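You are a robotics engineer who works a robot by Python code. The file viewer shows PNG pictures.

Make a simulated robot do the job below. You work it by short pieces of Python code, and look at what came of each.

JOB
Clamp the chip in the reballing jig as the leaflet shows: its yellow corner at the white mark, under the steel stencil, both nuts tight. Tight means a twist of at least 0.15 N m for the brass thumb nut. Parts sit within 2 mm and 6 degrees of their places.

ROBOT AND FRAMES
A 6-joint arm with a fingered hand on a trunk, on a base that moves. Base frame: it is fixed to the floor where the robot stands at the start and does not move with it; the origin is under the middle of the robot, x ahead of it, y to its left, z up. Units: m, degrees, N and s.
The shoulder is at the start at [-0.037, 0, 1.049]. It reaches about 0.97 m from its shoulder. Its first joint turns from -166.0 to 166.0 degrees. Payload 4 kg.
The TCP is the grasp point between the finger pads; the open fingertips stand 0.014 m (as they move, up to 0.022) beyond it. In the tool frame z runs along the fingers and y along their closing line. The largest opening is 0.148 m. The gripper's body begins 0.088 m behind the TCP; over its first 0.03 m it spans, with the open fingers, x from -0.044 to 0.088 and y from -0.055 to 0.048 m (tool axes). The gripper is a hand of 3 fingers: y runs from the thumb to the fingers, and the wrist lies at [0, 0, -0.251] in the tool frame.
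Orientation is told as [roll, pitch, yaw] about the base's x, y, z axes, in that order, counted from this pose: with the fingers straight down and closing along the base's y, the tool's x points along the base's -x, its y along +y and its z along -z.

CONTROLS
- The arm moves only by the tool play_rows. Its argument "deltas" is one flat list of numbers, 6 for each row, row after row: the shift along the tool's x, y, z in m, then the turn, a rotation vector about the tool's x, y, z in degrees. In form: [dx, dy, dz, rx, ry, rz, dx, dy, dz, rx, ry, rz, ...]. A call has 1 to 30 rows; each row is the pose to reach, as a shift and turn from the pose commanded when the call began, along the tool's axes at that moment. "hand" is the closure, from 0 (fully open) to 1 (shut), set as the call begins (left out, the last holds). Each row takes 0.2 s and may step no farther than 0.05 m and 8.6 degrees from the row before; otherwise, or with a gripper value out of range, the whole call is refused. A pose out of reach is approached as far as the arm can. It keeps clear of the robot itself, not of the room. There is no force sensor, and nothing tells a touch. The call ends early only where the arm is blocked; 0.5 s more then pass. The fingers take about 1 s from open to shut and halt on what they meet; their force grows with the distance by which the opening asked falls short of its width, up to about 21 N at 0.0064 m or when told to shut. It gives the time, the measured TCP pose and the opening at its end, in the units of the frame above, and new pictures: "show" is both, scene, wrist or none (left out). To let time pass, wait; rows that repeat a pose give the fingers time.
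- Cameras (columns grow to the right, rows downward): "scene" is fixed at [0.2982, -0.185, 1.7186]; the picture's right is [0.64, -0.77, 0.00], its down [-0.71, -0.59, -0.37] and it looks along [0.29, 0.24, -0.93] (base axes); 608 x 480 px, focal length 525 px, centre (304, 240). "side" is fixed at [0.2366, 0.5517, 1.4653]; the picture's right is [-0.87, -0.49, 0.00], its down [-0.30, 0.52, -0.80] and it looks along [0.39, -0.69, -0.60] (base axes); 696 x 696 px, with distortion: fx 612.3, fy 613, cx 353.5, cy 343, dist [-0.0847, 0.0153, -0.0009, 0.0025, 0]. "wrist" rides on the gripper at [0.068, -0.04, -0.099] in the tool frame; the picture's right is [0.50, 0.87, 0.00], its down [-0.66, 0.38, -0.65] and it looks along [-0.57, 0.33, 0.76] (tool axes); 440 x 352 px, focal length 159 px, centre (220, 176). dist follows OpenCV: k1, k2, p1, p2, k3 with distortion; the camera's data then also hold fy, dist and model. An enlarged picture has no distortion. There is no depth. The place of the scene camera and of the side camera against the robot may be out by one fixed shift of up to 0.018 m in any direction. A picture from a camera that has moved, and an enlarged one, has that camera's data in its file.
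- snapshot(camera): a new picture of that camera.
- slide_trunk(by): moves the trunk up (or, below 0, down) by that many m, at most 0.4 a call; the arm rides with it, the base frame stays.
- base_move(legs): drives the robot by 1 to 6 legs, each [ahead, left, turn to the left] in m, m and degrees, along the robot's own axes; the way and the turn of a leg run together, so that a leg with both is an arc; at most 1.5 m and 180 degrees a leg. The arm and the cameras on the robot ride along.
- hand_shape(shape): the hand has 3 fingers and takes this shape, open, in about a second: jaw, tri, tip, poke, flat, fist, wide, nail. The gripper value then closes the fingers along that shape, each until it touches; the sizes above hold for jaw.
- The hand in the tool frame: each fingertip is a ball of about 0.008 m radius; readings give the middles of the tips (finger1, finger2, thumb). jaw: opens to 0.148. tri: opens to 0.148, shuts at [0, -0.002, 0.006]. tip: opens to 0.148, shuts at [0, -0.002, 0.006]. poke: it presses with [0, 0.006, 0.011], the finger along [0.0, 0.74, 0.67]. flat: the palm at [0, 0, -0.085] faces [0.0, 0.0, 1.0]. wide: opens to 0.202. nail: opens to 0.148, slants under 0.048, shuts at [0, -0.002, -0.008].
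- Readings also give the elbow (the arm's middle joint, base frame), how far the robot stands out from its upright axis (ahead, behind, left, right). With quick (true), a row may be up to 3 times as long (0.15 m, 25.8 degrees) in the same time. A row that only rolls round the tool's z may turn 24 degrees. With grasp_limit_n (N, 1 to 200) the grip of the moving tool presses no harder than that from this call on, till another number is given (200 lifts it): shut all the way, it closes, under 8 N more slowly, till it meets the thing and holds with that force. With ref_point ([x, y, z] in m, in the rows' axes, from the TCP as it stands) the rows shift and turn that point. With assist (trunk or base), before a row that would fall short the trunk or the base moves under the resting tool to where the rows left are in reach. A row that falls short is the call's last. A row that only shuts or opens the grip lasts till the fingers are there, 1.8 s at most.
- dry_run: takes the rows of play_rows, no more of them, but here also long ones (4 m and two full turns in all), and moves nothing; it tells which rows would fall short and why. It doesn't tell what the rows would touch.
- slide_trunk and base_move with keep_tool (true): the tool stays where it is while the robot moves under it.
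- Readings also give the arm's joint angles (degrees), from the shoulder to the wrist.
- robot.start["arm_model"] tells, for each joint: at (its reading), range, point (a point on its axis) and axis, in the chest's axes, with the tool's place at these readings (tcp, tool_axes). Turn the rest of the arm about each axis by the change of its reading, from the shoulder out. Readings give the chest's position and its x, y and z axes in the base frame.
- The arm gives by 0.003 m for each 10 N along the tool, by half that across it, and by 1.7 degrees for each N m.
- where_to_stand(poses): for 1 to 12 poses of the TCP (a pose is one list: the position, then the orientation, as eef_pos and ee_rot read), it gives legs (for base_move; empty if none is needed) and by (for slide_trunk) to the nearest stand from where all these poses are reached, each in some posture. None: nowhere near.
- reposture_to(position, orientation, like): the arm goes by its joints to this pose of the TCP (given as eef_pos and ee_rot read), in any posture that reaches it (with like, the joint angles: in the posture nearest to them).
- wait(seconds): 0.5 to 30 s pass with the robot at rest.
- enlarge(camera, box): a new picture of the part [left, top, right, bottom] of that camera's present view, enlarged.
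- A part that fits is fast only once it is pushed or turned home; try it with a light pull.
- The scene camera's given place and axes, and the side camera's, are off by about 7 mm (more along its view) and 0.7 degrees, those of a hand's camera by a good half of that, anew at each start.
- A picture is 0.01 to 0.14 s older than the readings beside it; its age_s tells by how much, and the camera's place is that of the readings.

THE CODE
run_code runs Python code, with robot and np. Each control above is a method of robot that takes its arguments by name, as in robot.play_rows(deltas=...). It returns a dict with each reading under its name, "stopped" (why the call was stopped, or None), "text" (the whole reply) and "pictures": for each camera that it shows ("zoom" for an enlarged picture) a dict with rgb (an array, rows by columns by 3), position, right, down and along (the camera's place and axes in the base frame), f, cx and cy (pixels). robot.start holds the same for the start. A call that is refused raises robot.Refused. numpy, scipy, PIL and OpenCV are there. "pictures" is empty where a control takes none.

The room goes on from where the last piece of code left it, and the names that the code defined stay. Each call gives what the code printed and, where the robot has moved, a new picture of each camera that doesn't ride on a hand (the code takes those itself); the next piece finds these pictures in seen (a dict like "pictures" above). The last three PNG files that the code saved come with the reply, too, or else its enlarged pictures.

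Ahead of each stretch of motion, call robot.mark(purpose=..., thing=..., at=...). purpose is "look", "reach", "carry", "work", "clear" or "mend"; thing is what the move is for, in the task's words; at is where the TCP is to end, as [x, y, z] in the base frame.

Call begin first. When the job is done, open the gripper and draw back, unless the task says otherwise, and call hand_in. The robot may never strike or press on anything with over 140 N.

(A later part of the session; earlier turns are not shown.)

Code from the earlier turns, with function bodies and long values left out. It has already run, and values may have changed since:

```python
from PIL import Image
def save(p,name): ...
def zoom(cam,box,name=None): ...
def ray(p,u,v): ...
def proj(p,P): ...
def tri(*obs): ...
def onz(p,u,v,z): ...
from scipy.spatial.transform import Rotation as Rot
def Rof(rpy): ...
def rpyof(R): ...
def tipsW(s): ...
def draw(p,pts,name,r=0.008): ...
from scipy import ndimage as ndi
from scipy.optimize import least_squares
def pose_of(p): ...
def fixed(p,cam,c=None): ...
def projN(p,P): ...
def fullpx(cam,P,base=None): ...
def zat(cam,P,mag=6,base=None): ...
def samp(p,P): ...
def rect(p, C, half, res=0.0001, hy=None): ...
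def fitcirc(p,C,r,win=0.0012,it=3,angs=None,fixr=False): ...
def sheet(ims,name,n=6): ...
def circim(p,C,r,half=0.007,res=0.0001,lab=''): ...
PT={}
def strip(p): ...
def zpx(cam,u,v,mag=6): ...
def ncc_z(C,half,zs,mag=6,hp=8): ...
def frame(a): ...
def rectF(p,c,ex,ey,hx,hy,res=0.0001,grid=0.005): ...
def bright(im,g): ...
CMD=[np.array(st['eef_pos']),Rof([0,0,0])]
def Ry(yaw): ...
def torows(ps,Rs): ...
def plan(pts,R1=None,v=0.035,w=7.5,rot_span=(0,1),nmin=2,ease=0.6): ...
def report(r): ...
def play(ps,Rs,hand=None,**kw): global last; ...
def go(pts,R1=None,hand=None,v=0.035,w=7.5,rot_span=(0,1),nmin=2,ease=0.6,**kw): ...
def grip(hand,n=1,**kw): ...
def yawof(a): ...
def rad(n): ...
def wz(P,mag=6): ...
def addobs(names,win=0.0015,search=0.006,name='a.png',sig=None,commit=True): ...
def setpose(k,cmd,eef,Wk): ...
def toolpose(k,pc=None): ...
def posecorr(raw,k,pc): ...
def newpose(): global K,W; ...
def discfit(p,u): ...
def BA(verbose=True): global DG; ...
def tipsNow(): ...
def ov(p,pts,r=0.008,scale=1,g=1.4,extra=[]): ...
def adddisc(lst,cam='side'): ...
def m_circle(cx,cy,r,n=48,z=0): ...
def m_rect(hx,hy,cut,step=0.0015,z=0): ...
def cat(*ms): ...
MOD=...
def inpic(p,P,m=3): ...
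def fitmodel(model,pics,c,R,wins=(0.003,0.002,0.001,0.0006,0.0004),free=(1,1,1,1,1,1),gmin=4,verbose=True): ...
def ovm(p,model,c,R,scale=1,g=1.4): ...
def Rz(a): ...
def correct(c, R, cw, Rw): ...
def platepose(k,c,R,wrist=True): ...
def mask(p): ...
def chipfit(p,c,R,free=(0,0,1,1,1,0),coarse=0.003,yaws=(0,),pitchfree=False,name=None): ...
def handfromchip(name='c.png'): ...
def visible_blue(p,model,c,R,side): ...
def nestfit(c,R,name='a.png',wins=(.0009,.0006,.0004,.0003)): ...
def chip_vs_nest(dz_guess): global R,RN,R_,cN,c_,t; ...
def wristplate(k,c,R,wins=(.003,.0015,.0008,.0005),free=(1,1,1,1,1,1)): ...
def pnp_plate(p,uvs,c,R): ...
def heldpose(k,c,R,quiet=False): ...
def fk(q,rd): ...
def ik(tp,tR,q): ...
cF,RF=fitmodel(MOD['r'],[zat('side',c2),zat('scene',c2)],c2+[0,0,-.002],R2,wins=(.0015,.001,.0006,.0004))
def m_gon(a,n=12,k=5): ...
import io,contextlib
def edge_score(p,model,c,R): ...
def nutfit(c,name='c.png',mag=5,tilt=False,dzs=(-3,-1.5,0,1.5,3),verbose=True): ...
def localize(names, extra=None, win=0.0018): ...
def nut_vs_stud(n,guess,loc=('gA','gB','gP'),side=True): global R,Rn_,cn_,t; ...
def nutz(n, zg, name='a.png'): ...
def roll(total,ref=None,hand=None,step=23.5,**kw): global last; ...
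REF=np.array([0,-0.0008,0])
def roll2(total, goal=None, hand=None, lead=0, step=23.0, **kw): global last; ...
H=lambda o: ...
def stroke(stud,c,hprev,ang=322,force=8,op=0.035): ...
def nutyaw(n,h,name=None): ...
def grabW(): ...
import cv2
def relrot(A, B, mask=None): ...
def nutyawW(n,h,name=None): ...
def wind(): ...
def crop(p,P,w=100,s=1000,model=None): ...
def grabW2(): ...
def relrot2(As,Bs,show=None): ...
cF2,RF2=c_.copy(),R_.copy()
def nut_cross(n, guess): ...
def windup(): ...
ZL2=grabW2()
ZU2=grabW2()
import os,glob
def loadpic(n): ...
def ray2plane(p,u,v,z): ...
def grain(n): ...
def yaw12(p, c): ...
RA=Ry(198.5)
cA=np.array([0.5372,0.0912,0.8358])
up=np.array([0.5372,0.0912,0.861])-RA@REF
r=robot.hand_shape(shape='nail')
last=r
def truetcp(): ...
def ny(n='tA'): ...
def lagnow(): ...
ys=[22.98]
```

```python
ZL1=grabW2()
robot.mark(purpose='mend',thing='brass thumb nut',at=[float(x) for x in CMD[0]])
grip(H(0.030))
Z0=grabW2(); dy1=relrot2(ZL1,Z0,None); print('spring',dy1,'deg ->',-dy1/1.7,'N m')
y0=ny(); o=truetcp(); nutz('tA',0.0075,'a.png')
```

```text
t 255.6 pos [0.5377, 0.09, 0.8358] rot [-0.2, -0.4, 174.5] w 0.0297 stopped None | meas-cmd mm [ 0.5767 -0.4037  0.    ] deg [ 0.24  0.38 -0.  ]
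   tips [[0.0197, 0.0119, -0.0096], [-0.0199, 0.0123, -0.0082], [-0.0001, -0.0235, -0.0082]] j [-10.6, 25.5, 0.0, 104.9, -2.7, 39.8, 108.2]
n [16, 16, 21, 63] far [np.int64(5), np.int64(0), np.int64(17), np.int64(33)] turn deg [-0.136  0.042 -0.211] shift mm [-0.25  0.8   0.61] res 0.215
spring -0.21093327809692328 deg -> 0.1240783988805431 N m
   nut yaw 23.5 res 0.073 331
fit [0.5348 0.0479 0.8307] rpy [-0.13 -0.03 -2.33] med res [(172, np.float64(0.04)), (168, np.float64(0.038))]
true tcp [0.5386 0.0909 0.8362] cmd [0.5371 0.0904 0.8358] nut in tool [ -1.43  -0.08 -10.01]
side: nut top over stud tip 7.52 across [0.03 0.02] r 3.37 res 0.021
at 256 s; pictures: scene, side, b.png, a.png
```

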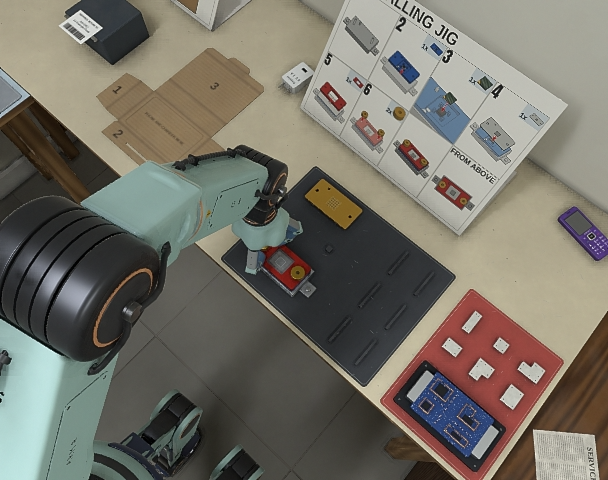

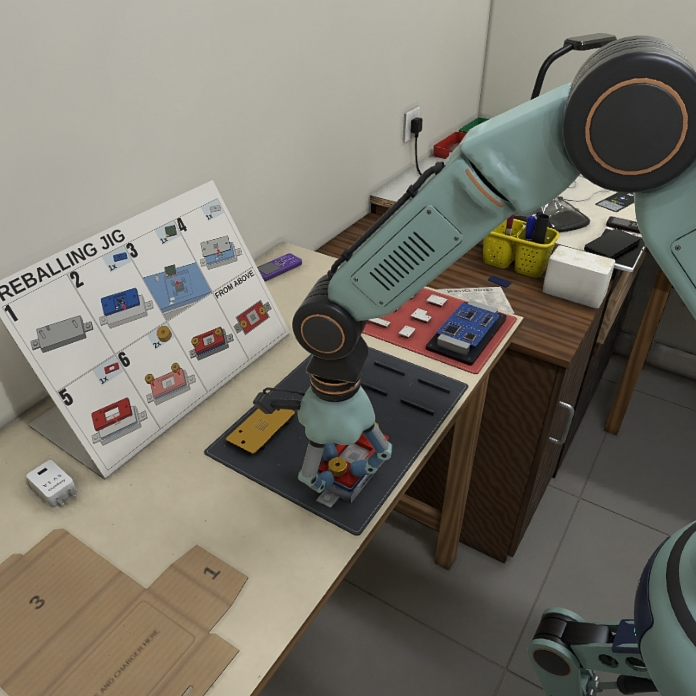

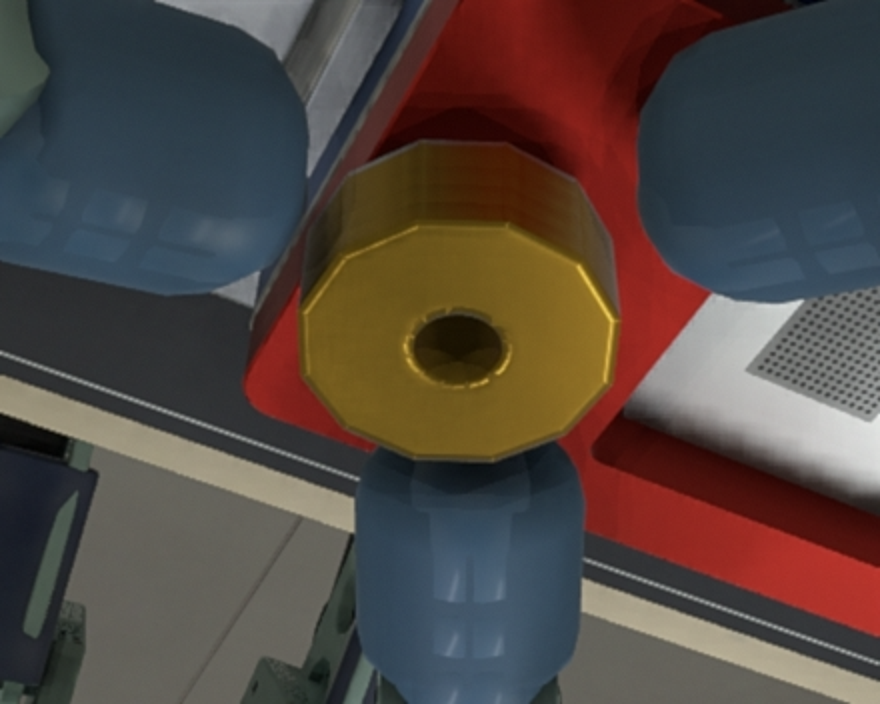

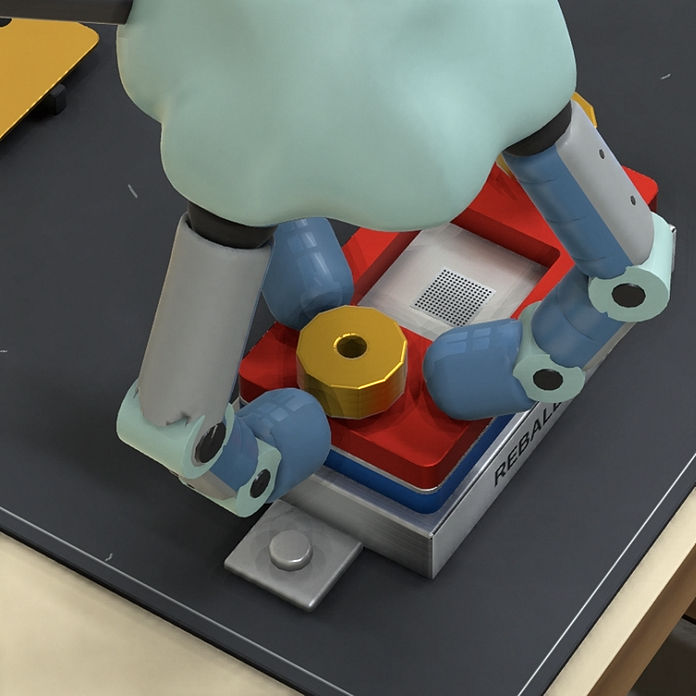

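```python
p_0=CMD[0].copy(); R_0=CMD[1].copy(); o_0=o.copy(); cam0=np.array(Z0[0]['position'])
def relpose(As,Bs):
    # as relrot2, but gives the whole small motion
    import io,contextlib
    b=io.StringIO()
    with contextlib.redirect_stdout(b): relrot2(As,Bs)
    s=b.getvalue(); import re
    rot=np.array([float(x) for x in re.search(r'turn deg \[(.*?)\]',s).group(1).split()]); sh=np.array([float(x) for x in re.search(r'shift mm \[(.*?)\]',s).group(1).split()])
    return rot,sh*1e-3,s.strip()
def load():
    Z=grabW2(); rot,sh,s=relpose(Z0,Z); print('  ',s)
    d=sh+np.cross(np.radians(rot),p_0-cam0); dl=R_0.T@d; give=R_0.T@(CMD[0]-p_0)-dl
    F=give/np.array([.00015,.00015,.0003]); nut=o_0-dl; M=rot[2]/1.7
    T=M+(-nut[0]*F[1]+nut[1]*F[0])
    th=np.array(last['fingertips'][2]); rel=(th-nut)*1e3
    print('   moved (tool mm)',(dl*1e3).round(2),'force on nut N',F.round(1),'moment at TCP',round(M,3),'-> twist on nut',round(T,3),'| thumb from nut axis mm',rel.round(1),'| from force alone',round((rel[0]*F[1]*.69+12.15*F[0])*1e-3,3))
    return T,F
def shove(x,y,z=0,n=3):
    a=R_0.T@(CMD[0]-p_0); b=np.array([x,y,z])*1e-3
    return play([p_0+R_0@(a+(b-a)*(i+1)/n) for i in range(n)],[R_0]*n)
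robot.mark(purpose='work',thing='brass thumb nut',at=[float(x) for x in p_0+R_0@np.array([0.004,0.013,0])])
shove(-0.6,12.5,n=4); load(); ny()
```

```text
t 256.9 pos [0.5371, 0.0804, 0.8374] rot [-0.2, -0.4, 174.5] w 0.0325 stopped None | meas-cmd mm [1.772  2.3813 1.6   ] deg [ 0.24  0.38 -0.  ]
   tips [[0.0197, 0.0119, -0.0096], [-0.0199, 0.0123, -0.0082], [0.0001, -0.028, -0.0057]] j [-9.4, 24.9, 0.0, 105.8, -2.4, 39.3, 106.8]
   n [17, 12, 26, 58] far [np.int64(3), np.int64(0), np.int64(23), np.int64(32)] turn deg [ 0.042 -0.403  0.066] shift mm [-2.43 -2.68  5.03] res 1.282
   moved (tool mm) [-1.44  2.84 -4.49] force on nut N [ 5.6 64.4 15. ] moment at TCP 0.039 -> twist on nut 0.022 | thumb from nut axis mm [  0.1 -25.1  -0.2] | from force alone 0.072
   nut yaw 22.85 res 0.043 334
at 257 s; pictures: scene, side, b.png
```

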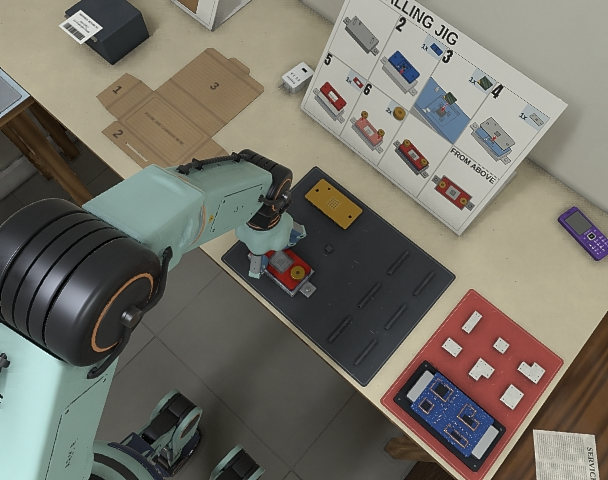

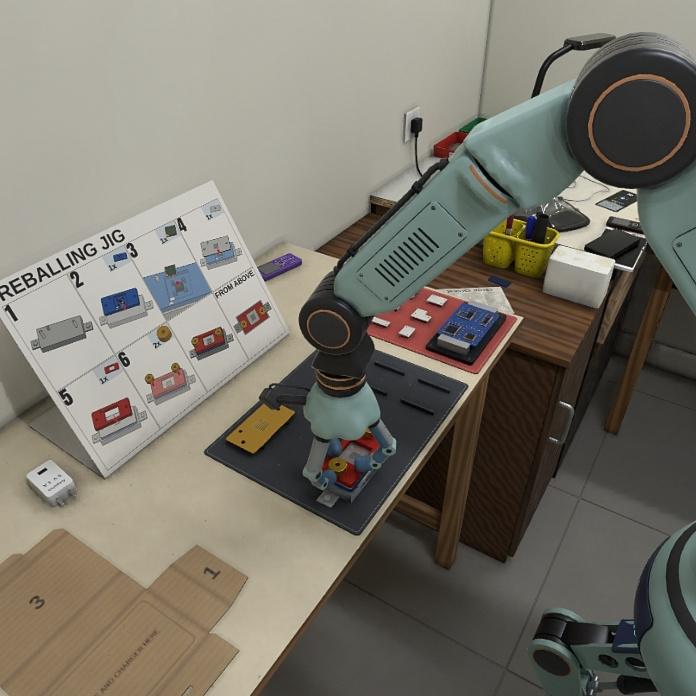

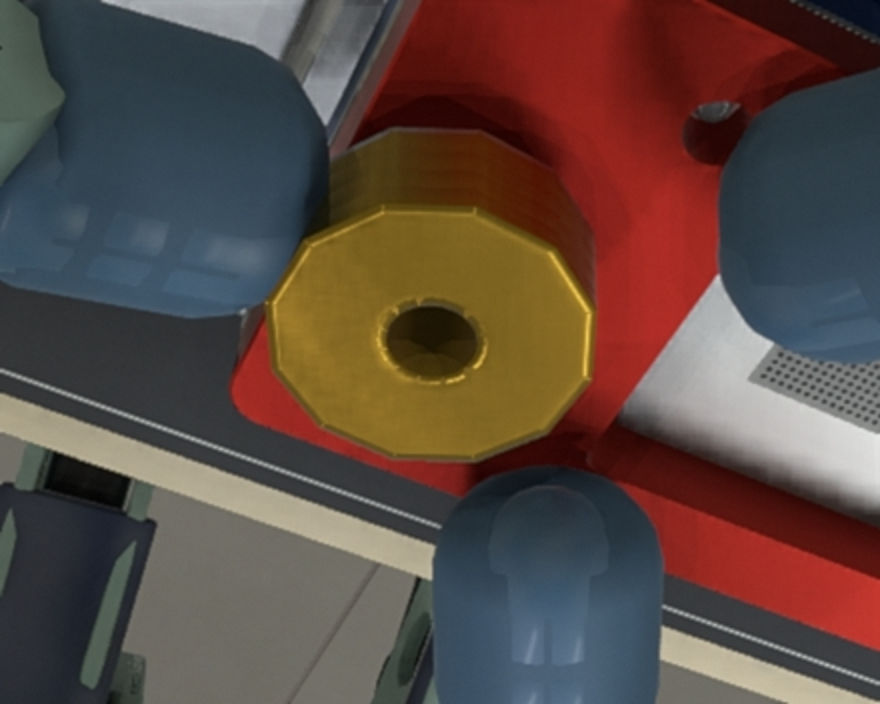

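```python
def load2():
    newpose()
    with contextlib.redirect_stdout(io.StringIO()): o=truetcp()
    dl=o_0-o; give=R_0.T@(CMD[0]-p_0)-dl; F=give/np.array([.00015,.00015,.0003])
    th=np.array(last['fingertips'][2]); rel=(th-o)*1e3; rd=R_0.T@(np.array(last['eef_pos'])-e_0)
    print('   moved (tool mm)',(dl*1e3).round(2),'by readings',(rd*1e3).round(1),'force N',F.round(1),'| thumb from nut axis mm',rel.round(1),'| twist',round((min(rel[0],3.25)*F[1]+12.15*F[0])*1e-3,3),'lag',lagnow())
    return F,rel
e_0=np.array([0.5377,0.09,0.8358])
load2()
shove(3.6,15.5,n=4); load2(); ny()
Image.fromarray(zat('side',PT['tA']+[0,0,0.0075])['rgb']).save('a.png')
```

```text
moved (tool mm) [-1.31  9.91 -0.61] by readings [ 0.3  9.6 -1.6] force N [ 4.8 17.3  2. ] | thumb from nut axis mm [  0.2 -18.    3.7] | twist 0.061 lag 0.0
t 258.2 pos [0.5368, 0.0801, 0.8368] rot [0.0, -0.3, 174.5] w 0.0325 stopped None | meas-cmd mm [-2.4211  5.47    1.    ] deg [0.03 0.3  0.  ]
   tips [[0.0197, 0.0119, -0.0096], [-0.0199, 0.0123, -0.0082], [-0.0006, -0.0264, -0.0069]] j [-9.3, 25.3, 0.0, 105.2, -2.4, 39.6, 106.5]
   moved (tool mm) [0.45 9.89 0.43] by readings [ 0.1  9.9 -1. ] force N [21.  37.4 -1.4] | thumb from nut axis mm [  1.3 -16.4   3.5] | twist 0.303 lag 0.0
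   nut yaw 22.47 res 0.036 316
at 258 s; pictures: scene, side, b.png, a.png
```

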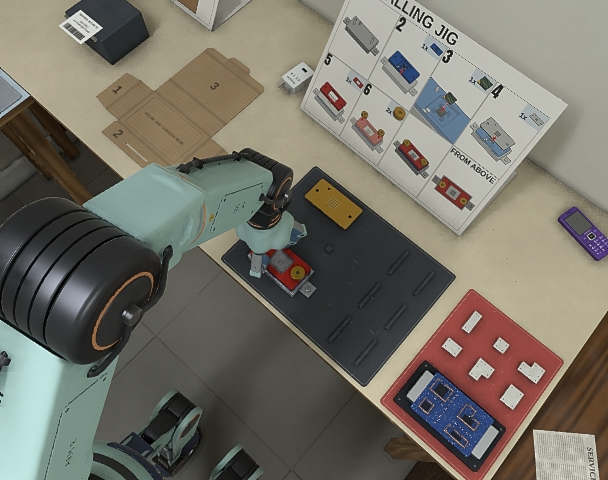

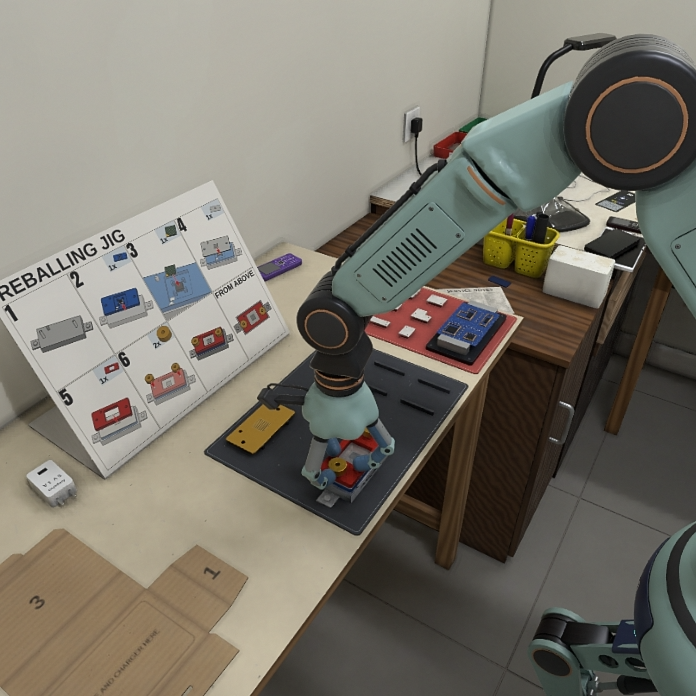

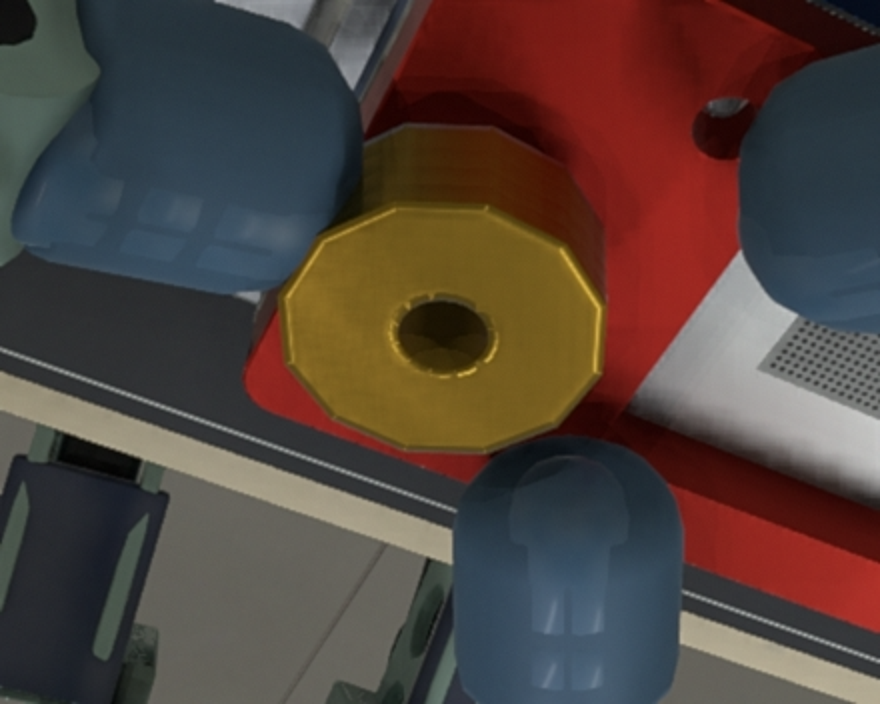

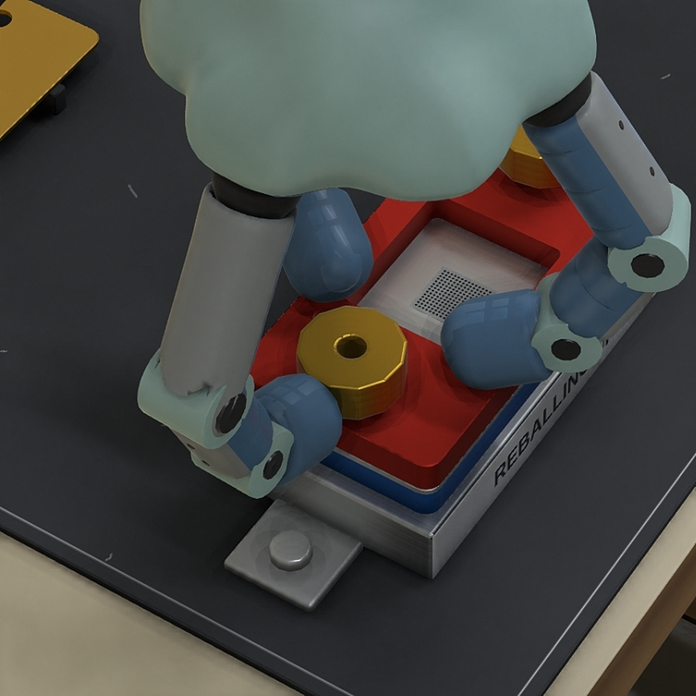

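```python
Zn=grabW2()
ns=sorted(int(f.split('_')[0]) for f in os.listdir('pics') if f.endswith('_zoom.json'))
q=[n for n in ns[-60:] if abs(loadpic(n)['f']-317.5)<1]; print(q)
Zp=[loadpic(n) for n in q[-8:-4]]
relrot2(Zp,Zn,'a.png')
def direct(As,Bs,x0,show=None):
    data=[]
    for A,B in zip(As,Bs):
        Rc=np.stack([A['right'],A['down'],A['along']],1); f=A['f']; c0=np.array([A['cx'],A['cy']]); o=np.array(A['position'])
        def hand(im): im=im.astype(int); return ((im[...,2]>im[...,0]+14)|(im[...,1]>im[...,0]+10))
        m=~ndi.binary_dilation(hand(A['rgb'])|hand(B['rgb']),iterations=22)
        ga=np.log(A['rgb'].astype(float).mean(2)+20); gb=np.log(B['rgb'].astype(float).mean(2)+20)
        v,u=np.nonzero(m&ndi.binary_dilation(ndi.gaussian_gradient_magnitude(ga,1.5)>0.02,iterations=3))
        d=np.c_[(u+.5-c0[0])/f,(v+.5-c0[1])/f,np.ones(len(u))]@Rc.T; dz=np.minimum(d[:,2],-0.05)
        X=o+d*((0.7985-o[2])/dz)[:,None]; Xj=o+d*((0.8312-o[2])/dz)[:,None]
        jig=np.zeros(len(u),bool)
        for z in (0.80,0.815,0.83,0.847):
            Y=o+d*((z-o[2])/dz)[:,None]; jig|=(abs(Y[:,0]-cF[0])<0.042)&(abs(Y[:,1]-cF[1])<0.09)
        br=(A['rgb'][v,u,0]>1.6*A['rgb'][v,u,2].astype(float))
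        ok=~jig&(X[:,0]>0.452)&(X[:,0]<0.8)&(abs(X[:,1])<0.35)&~((X[:,0]>0.65)&(X[:,0]<0.75)&(X[:,1]>-0.02)&(X[:,1]<0.13))&(d[:,2]<-0.1)
        data.append((Rc,f,c0,o,X[ok],u[ok],v[ok],ga,gb))
    x=np.array(x0,float)
    for sg in (5,3,1.5):
        pre=[(ndi.gaussian_filter(ga,sg)-ndi.gaussian_filter(ga,3*sg),ndi.gaussian_filter(gb,sg)-ndi.gaussian_filter(gb,3*sg)) for *_,ga,gb in data]
        def res(x):
            out=[]
            for (Rc,f,c0,o,X,u,v,_,_),(a,b) in zip(data,pre):
                Y=(X-o-x[3:])@(Rot.from_rotvec(x[:3]).as_matrix()@Rc); w=Y[:,:2]/Y[:,2:]*f+c0-.5
                ins=np.clip(np.minimum(np.minimum(w[:,0],439-w[:,0]),np.minimum(w[:,1],351-w[:,1]))/4,0,1)
                out.append((ndi.map_coordinates(b,[w[:,1],w[:,0]],order=1,mode='nearest')-a[v,u])*ins)
            return np.concatenate(out)
        s=least_squares(res,x,loss='cauchy',f_scale=0.02,x_scale=1e-3,diff_step=None); x=s.x
    print('direct: n',[len(d[4]) for d in data],'turn',np.degrees(x[:3]).round(3),'shift',(x[3:]*1e3).round(2),'res',np.median(abs(s.fun)).round(4)); return x
x=direct(Z0,Zp,np.r_[0,0,0,R_0@np.array([-.0013,.0099,-.0006])])
x=direct(Z0,Zn,np.r_[0,0,0,R_0@np.array([.00045,.0099,.0004])])
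x=direct(Zp,Zn,np.r_[0,0,0,R_0@np.array([.0017,0,.001])])
print('check on nut 2 release'); x=direct(ZL2,ZU2,np.zeros(6))
```

```text
[957, 958, 959, 960, 963, 964, 965, 966, 994, 995, 996, 997, 1000, 1001, 1002, 1003, 1012, 1013, 1014, 1015, 1031, 1032, 1033, 1034]
n [27, 20, 21, 62] far [np.int64(3), np.int64(0), np.int64(19), np.int64(35)] turn deg [-0.086  0.06   0.211] shift mm [ 2.15  0.59 -0.41] res 0.37
direct: n [10358, 7372, 0, 14792] turn [-0.03  -0.162 -0.001] shift [-2.34 -9.3   0.89] res 0.0091
direct: n [10458, 7372, 0, 14714] turn [-0.098 -0.087  0.194] shift [-0.1  -8.79  0.52] res 0.008
direct: n [9328, 8167, 0, 15477] turn [-0.089  0.03   0.222] shift [ 2.01  0.58 -0.45] res 0.0071
check on nut 2 release
direct: n [9717, 21843, 2099, 1861] turn [ 0.012 -0.002 -0.469] shift [-0.2  -0.58  0.46] res 0.0047
at 258 s; pictures: a.png
```

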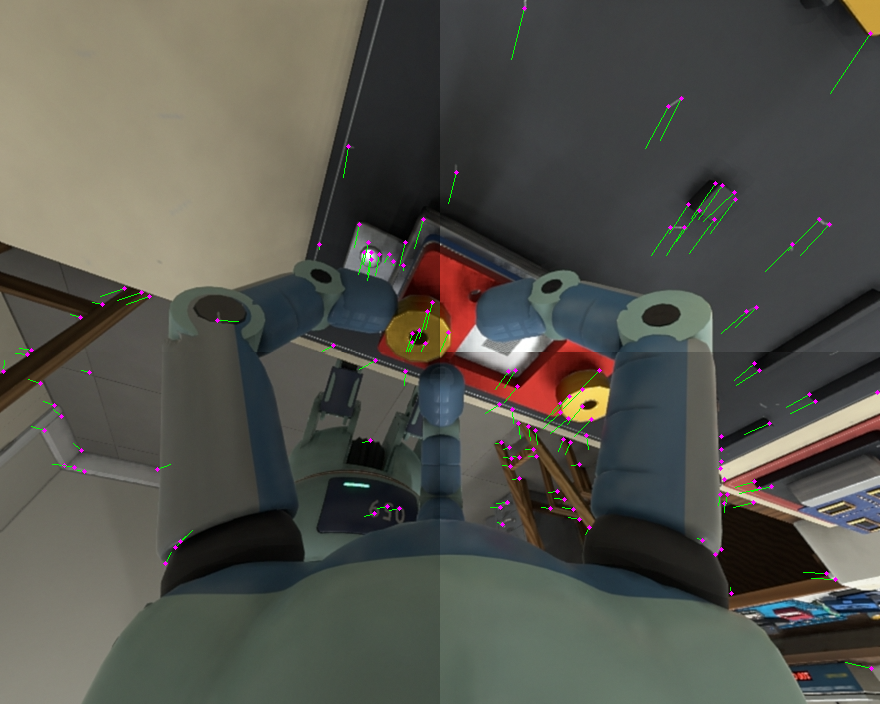

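```python
shove(7.2,15.5,n=3); F,rel=load2(); ny()
Zn=grabW2(); dl=R_0@(o_0-(np.array(last['fingertips'][2])-rel*1e-3))
x=direct(Z0,Zn,np.r_[0,0,0,dl])
nutyaw('tA',0.0074); nutz('tA',0.0074,'a.png')
```

```text
t 259.3 pos [0.5404, 0.0821, 0.8353] rot [0.1, -0.3, 174.6] w 0.032 stopped None | meas-cmd mm [-2.4046  7.815  -0.5   ] deg [-0.07  0.31  0.1 ]
   tips [[0.0197, 0.0119, -0.0096], [-0.0199, 0.0123, -0.0082], [-0.0004, -0.025, -0.0075]] j [-9.4, 25.7, 0.0, 104.6, -2.5, 39.8, 106.6]
   moved (tool mm) [ 2.42 11.13  1.83] by readings [3.4 7.6 0.5] force N [31.9 29.1 -6.1] | thumb from nut axis mm [  3.4 -13.8   4.3] | twist 0.482 lag 0.1
   nut yaw 21.91 res 0.053 340
direct: n [10555, 7372, 0, 14762] turn [-0.196 -0.072  0.317] shift [ 2.23 -6.98 -0.22] res 0.0068
nut yaw mod 30: 23.75 22.03 contrast 1.23
side: nut top over stud tip 7.37 across [0.03 0.02] r 3.36 res 0.024
at 259 s; pictures: scene, side, b.png, a.png
```

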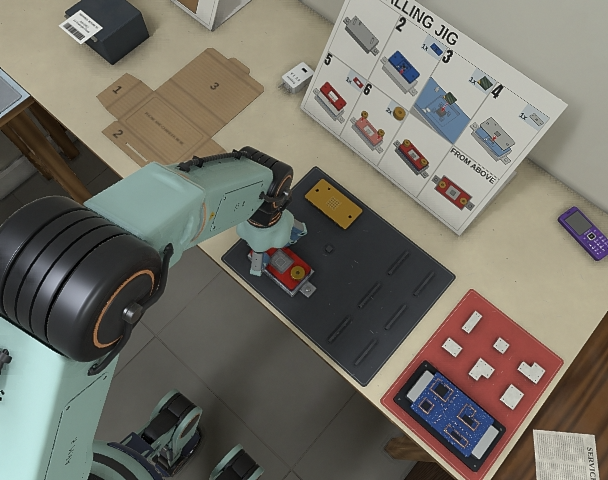

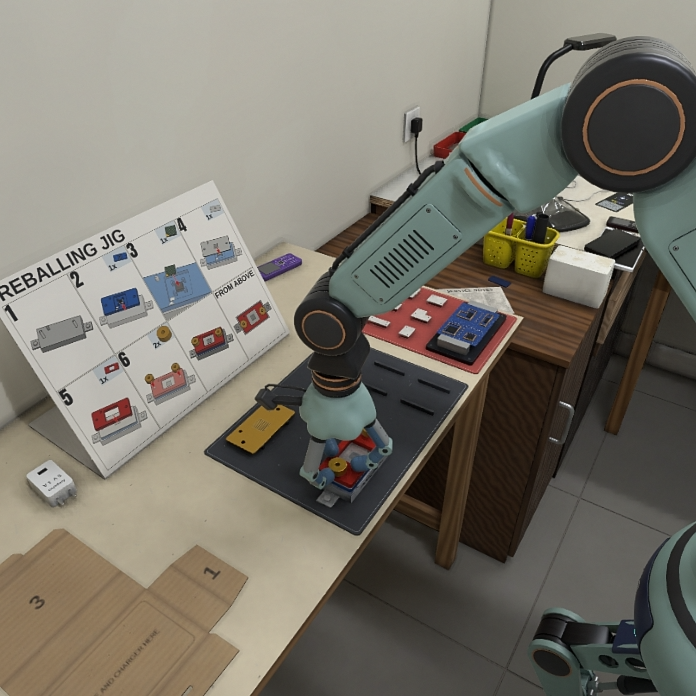

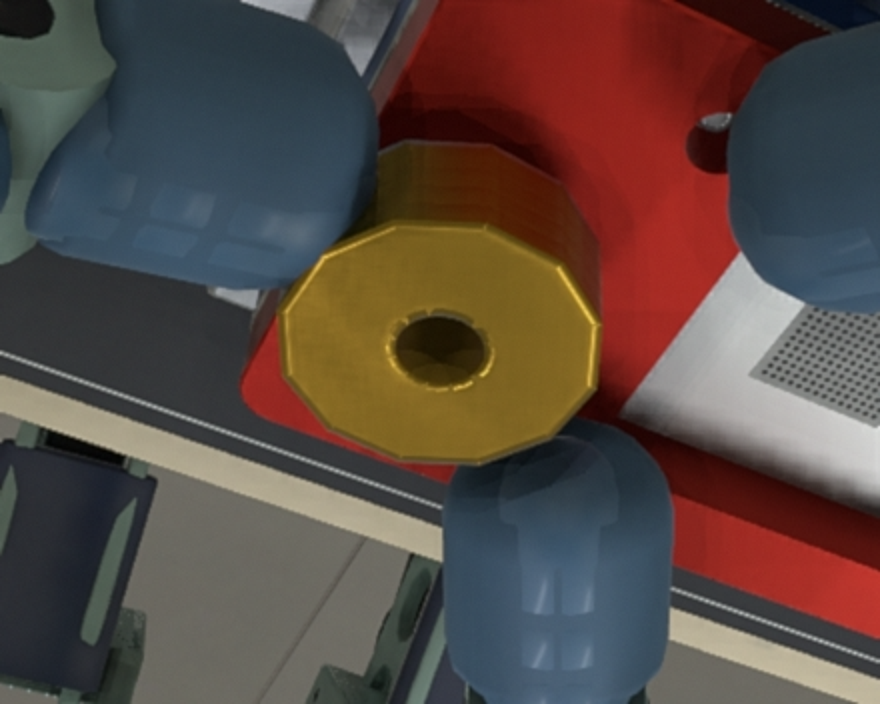

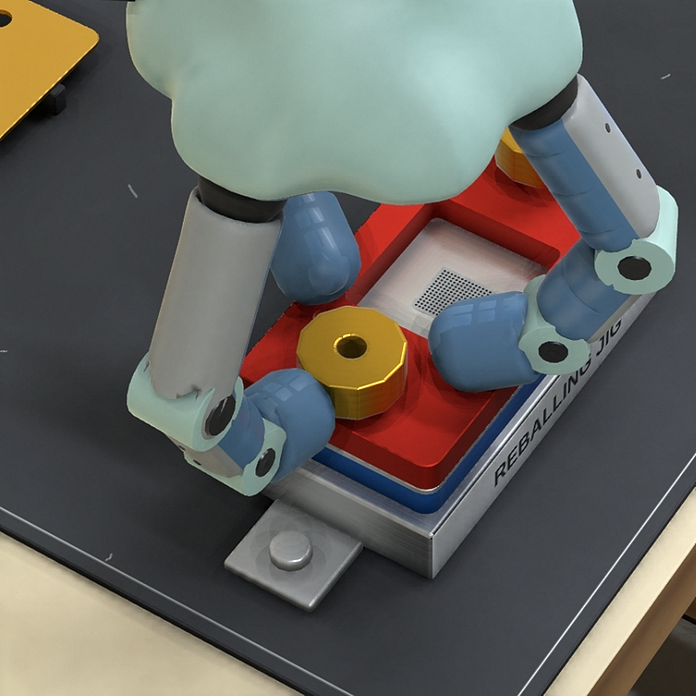

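```python
pts=[p_0+R_0@(np.array(v)*1e-3) for v in ([5.4,10,0],[3.4,4,0],[1.2,0.5,-2],[0,0,-10],[0,0,-24],[0,0,-42])]
robot.mark(purpose='clear',thing='brass thumb nut',at=[float(x) for x in pts[-1]])
play(pts,[R_0]*len(pts),hand=H(0.040))
for n in ('tA','tB'):
    nutyaw(n,0.0075); nutz(n,0.0075,None)
ny()
Image.fromarray(zat('side',cF+[0,0,0.005])['rgb']).save('a.png')
```

```text
t 261.0 pos [0.5367, 0.0931, 0.8778] rot [-0.2, 0.0, 174.7] w 0.0391 stopped None | meas-cmd mm [-0.4233  2.6963  0.    ] deg [ 0.2  -0.02  0.2 ]
   tips [[0.0237, 0.0137, -0.0093], [-0.0236, 0.0137, -0.0088], [-0.0001, -0.0287, -0.0094]] j [-11.0, 21.0, 0.0, 104.4, -2.6, 44.4, 108.1]
nut yaw mod 30: 21.75 22.85 contrast 1.21
side: nut top over stud tip 7.52 across [0.03 0.02] r 3.36 res 0.019
nut yaw mod 30: 8.5 7.38 contrast 1.24
side: nut top over stud tip 7.58 across [0.03 0.01] r 3.34 res 0.024
   nut yaw 23.42 res 0.073 354
at 261 s; pictures: scene, side, b.png, a.png
```

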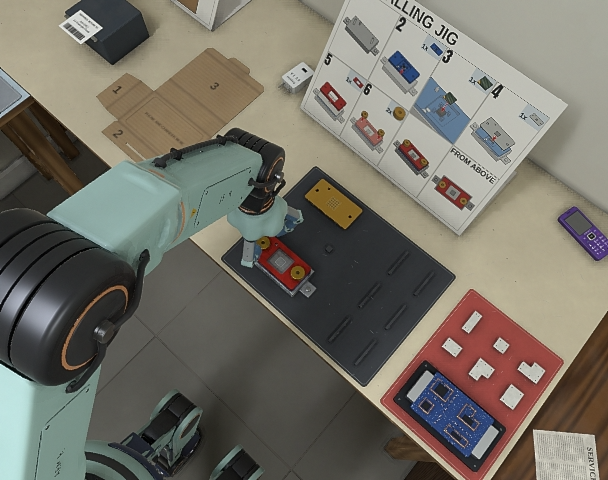

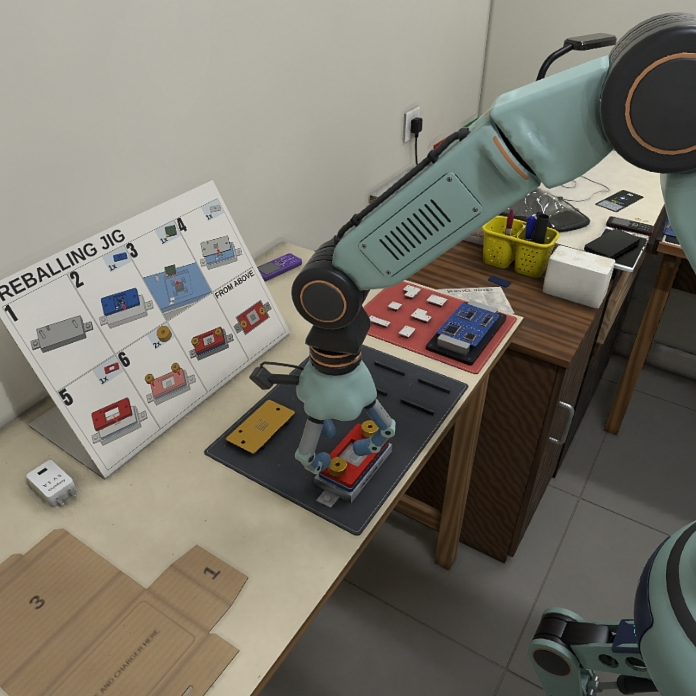

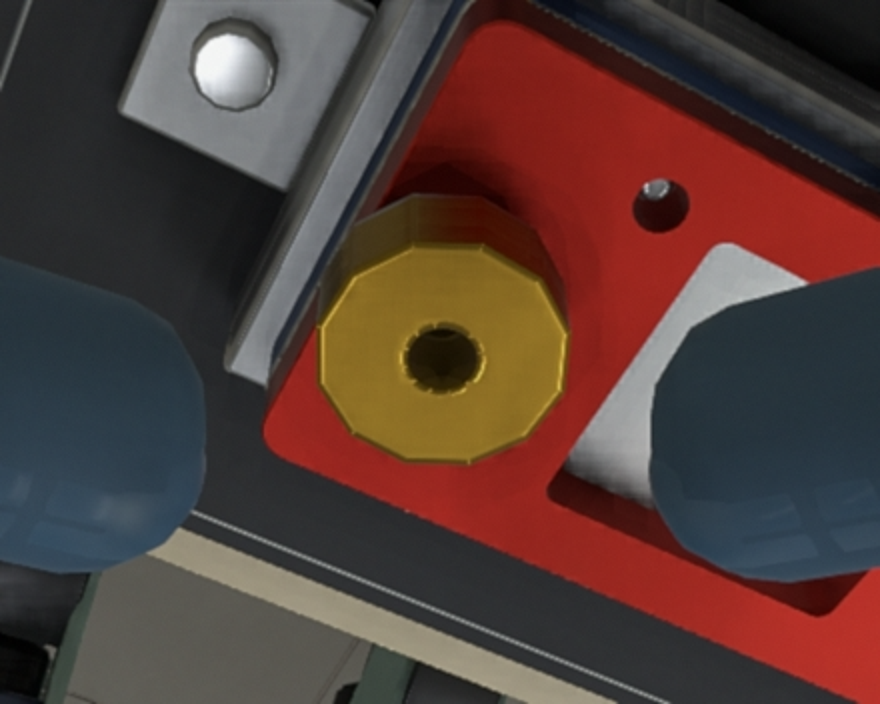

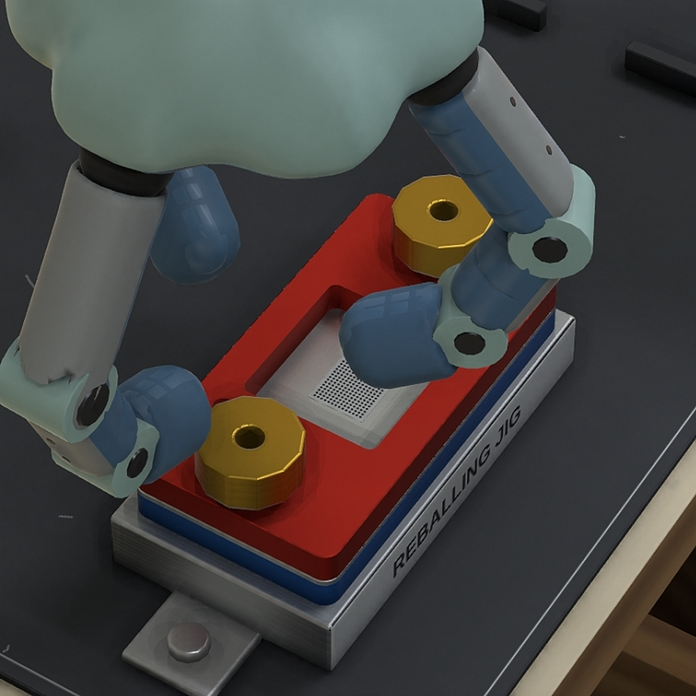

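```python
ims=[]
for n in ('tA','tB'):
    c=PT[n]+[0,0,0.0075]
    for cam in ('wrist','scene','side'):
        p=wz(c,6) if cam=='wrist' else zat(cam,c)
        cc,_,_=fitcirc(p,c,.00333,win=.002,fixr=True)
        try: print(n,cam,np.round(yaw12(p,cc),2))
        except Exception as e: print(n,cam,e)
        ims.append(rectF(p,cc,np.array([1.,0,0]),np.array([0,1.,0]),0.016,0.016,res=0.00008,grid=0))
Image.fromarray(np.vstack([np.hstack(ims[:3]),np.hstack(ims[3:])])).save('a.png')
# earlier side enlargements that show nut 2
cB_=PT['tB']+[0,0,0.0075]; out=[]
for n in ns+list(range(ns[-1]+1,ns[-1]+80)):
    if n<845 or not os.path.exists(f'pics/{n}_zoom.json'): continue
    p=loadpic(n)
    if p['rgb'].shape[:2]!=(696,696): continue
    p=fixed(p,'side')
    if not inpic(p,cB_[None]).all(): continue
    im=rectF(p,cB_,np.array([1.,0,0]),np.array([0,1.,0]),0.016,0.016,res=0.00016,grid=0)
    br=((im[...,0]>1.7*im[...,2].astype(float))&(im[...,1]>0.6*im[...,0])).mean()
    if br>0.12:
        try: y=yaw12(p,cB_); print(n,round(br,2),np.round(y,2))
        except Exception as e: pass
        cv2.putText(im,str(n),(2,16),0,0.6,(255,255,255),2); out.append(im)
while len(out)%6: out.append(np.zeros_like(out[0]))
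Image.fromarray(np.vstack([np.hstack(out[i:i+6]) for i in range(0,len(out),6)])).save('b.png')
```

```text
tA wrist [ 23.52   0.06 354.    11.99]
tA scene [ 23.23   0.03 230.    12.11]
tA side [ 22.36   0.04 231.    12.15]
tB wrist [  6.91   0.05 296.    12.  ]
tB scene [  7.3    0.03 354.    12.14]
tB side [  6.84   0.05 248.    12.01]
849 0.54 [  3.42   0.05 316.    12.14]
850 0.54 [  3.48   0.05 316.    12.14]
857 0.13 [  3.06   0.03 125.    10.42]
858 0.13 [  2.66   0.04 125.    10.41]
863 0.17 [  3.25   0.03 145.    10.91]
864 0.17 [  2.88   0.03 145.    10.72]
881 0.19 [  3.84   0.04 153.    10.83]
882 0.19 [  3.86   0.03 153.    11.37]
903 0.25 [  3.48   0.03 151.    11.4 ]
904 0.25 [  3.47   0.03 151.    11.33]
953 0.13 [  4.88   0.03 123.    12.27]
954 0.13 [  5.17   0.03 123.    12.69]
1050 0.48 [  6.6    0.04 253.    12.02]
1051 0.48 [  6.56   0.04 240.    12.02]
1052 0.49 [  6.75   0.04 248.    12.02]
1053 0.49 [  6.73   0.04 252.    12.01]
1056 0.49 [  6.97   0.05 256.    12.02]
1060 0.48 [  6.55   0.04 247.    12.02]
1063 0.49 [  6.79   0.04 248.    12.01]
at 261 s; pictures: a.png, b.png
```

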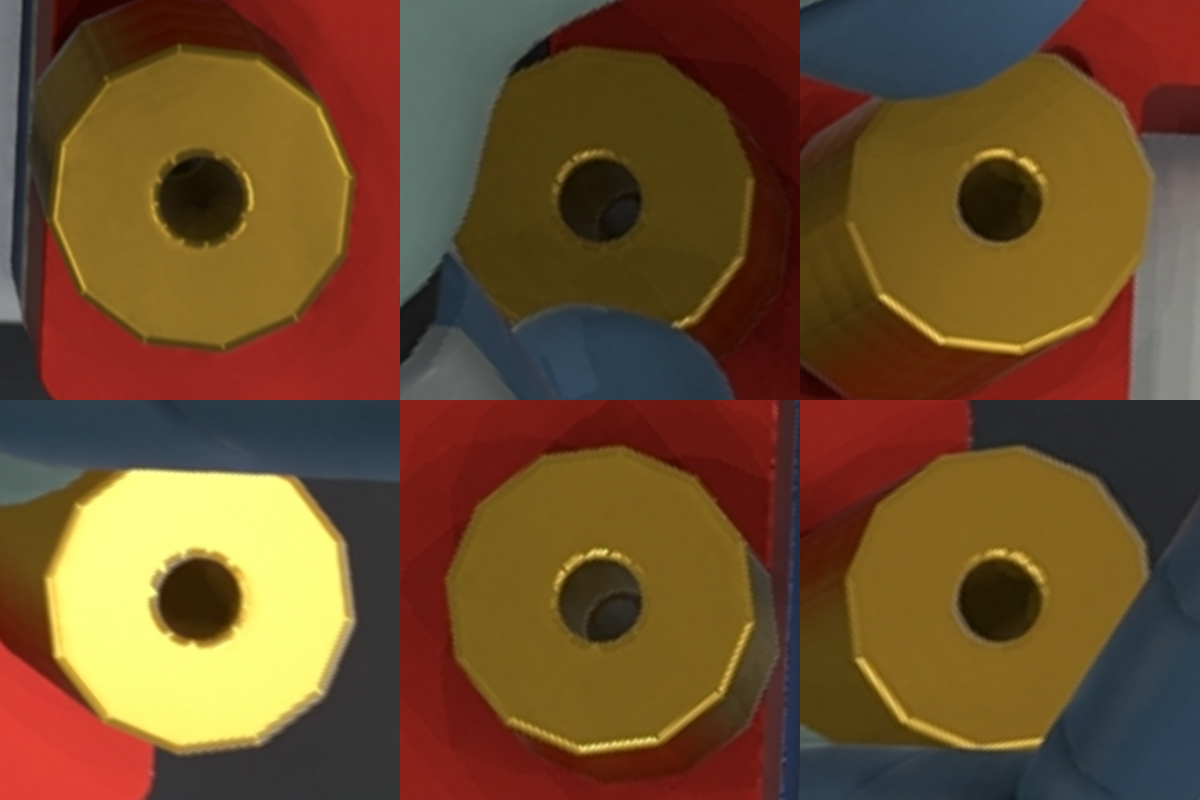

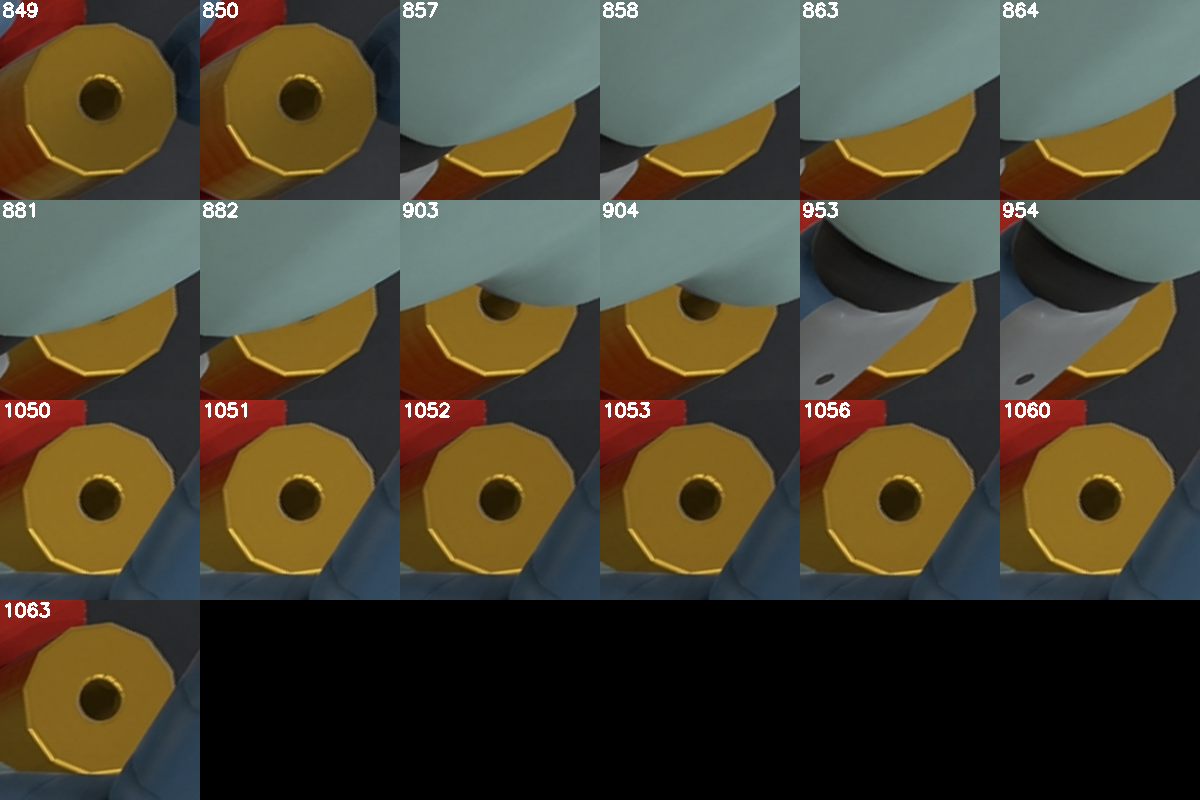

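```python
out=[]
allz=sorted(int(f.split('_')[0]) for f in os.listdir('pics') if f.endswith('_zoom.json'))
for n in allz:
    if n<895: continue
    p=loadpic(n); side=p['rgb'].shape[:2]==(696,696)
    if p['rgb'].shape[:2]==(480,608): continue
    p=fixed(p,'side' if side else 'wrist')
    if not inpic(p,cB_[None]).all(): continue
    if not side and np.linalg.norm(p['position']-cB_)>0.25: continue
    im=rectF(p,cB_+[-0.002,0.002,0],np.array([1.,0,0]),np.array([0,1.,0]),0.02,0.02,res=0.0002,grid=0)
    br=((im[...,0]>1.7*im[...,2].astype(float))&(im[...,1]>0.55*im[...,0])).mean()
    if br>0.03 and n<1052:
        for a,col in ((3.45,(0,255,0)),(6.75,(255,0,255))):
            for k in range(12):
                t_=np.radians(a+15+30*k); 
                P=[np.array([np.cos(t_),np.sin(t_)])*r_-[-0.002,0.002] for r_ in (0.0135,0.0155)]
                cv2.line(im,*[(int(16*((0.02-q_[1])/0.0002-.5)),int(16*((0.02-q_[0])/0.0002-.5))) for q_ in P],col,1,cv2.LINE_AA,4)
        cv2.putText(im,str(n)+('s' if side else 'w'),(2,16),0,0.6,(255,255,255),2); out.append(im)
print(len(out))
while len(out)%7: out.append(np.zeros_like(out[0]))
Image.fromarray(np.vstack([np.hstack(out[i:i+7]) for i in range(0,len(out),7)])).save('b.png')
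```

```text
31
at 261 s; pictures: b.png
```

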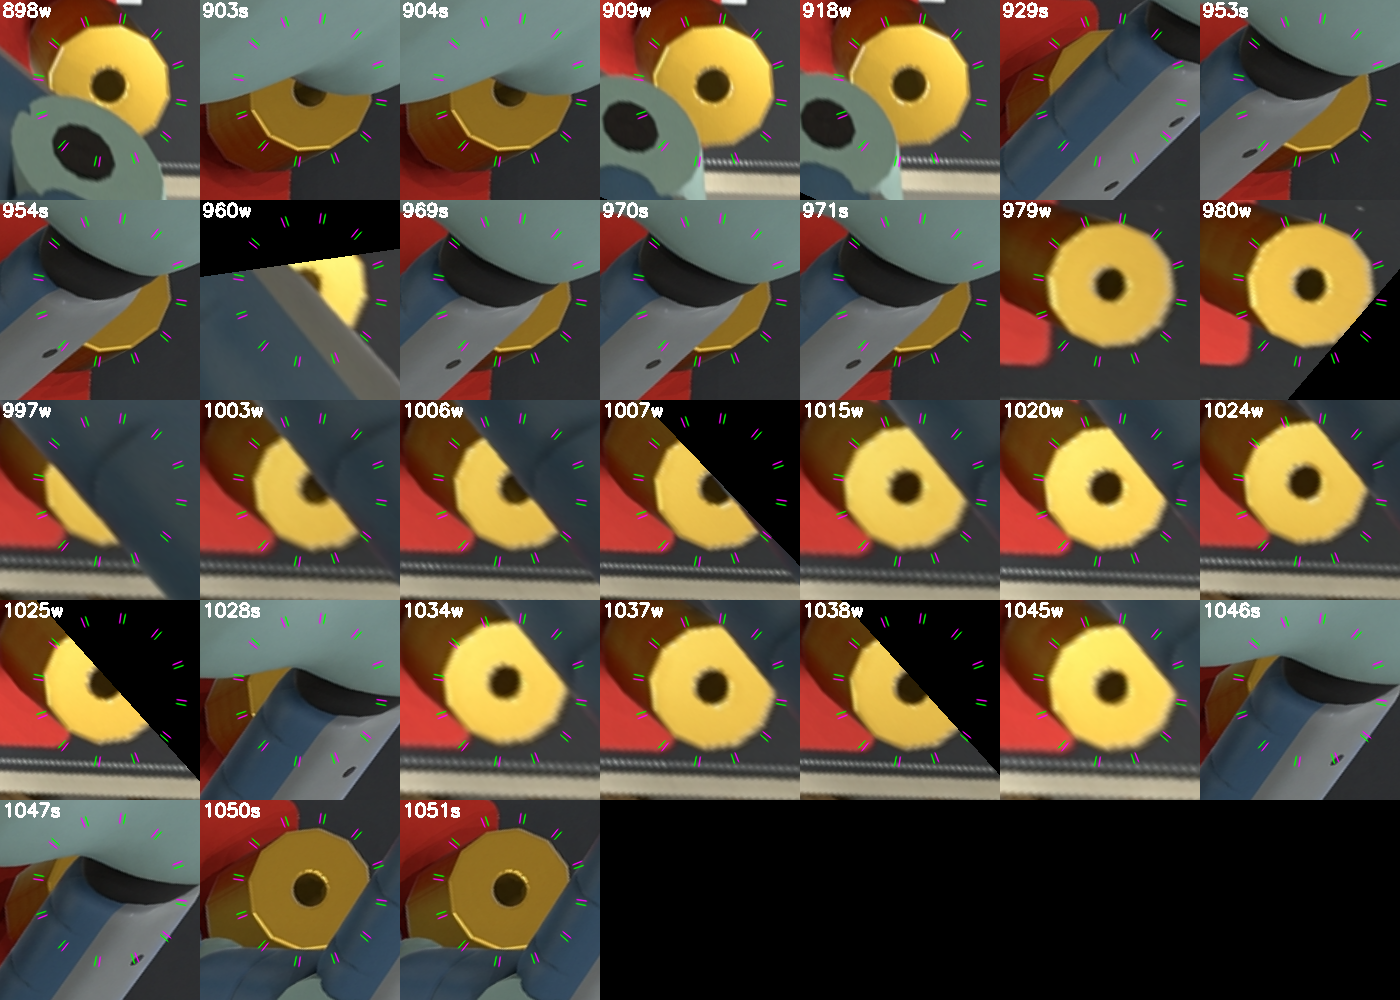

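```python
for n in (898,909,918,979,980,1003,1006,1015,1020,1024,1034,1037,1045):
    p=fixed(loadpic(n),'wrist'); cc,_,_=fitcirc(p,cB_,.00333,win=.002,fixr=True)
    print(n,np.round(yaw12(p,cc),2))
def front(n):
    p=fixed(loadpic(n),'side'); c=cB_+[-0.009,-0.003,0]
    im=rectF(p,c,np.array([1.,0,0]),np.array([0,1.,0]),0.006,0.011,res=0.00004,grid=0); cv2.putText(im,str(n),(2,20),0,0.8,(255,255,255),2)
    for yy in np.arange(0,550,50): cv2.line(im,(int(yy),0),(int(yy),300),(0,255,255),1)
    return im
Image.fromarray(np.vstack([np.hstack([front(a),front(b)]) for a,b in((850,904),(863,953),(969,1050))])).save('b.png')
```

```text
898 [  5.13   0.05 216.    11.93]
909 [  4.5    0.06 272.    11.99]
918 [  4.88   0.05 240.    11.99]
979 [  8.05   0.11 354.    12.17]
980 [  7.33   0.13 354.    12.13]
1003 [  3.35   0.1  180.    11.88]
1006 [  4.7    0.08 195.    11.04]
1015 [  7.38   0.16 261.    12.04]
1020 [  8.15   0.12 261.    12.07]
1024 [  8.53   0.13 281.    11.85]
1034 [  7.81   0.13 274.    11.88]
1037 [  5.95   0.11 284.    12.04]
1045 [  8.09   0.16 277.    12.16]
at 261 s; pictures: b.png
```

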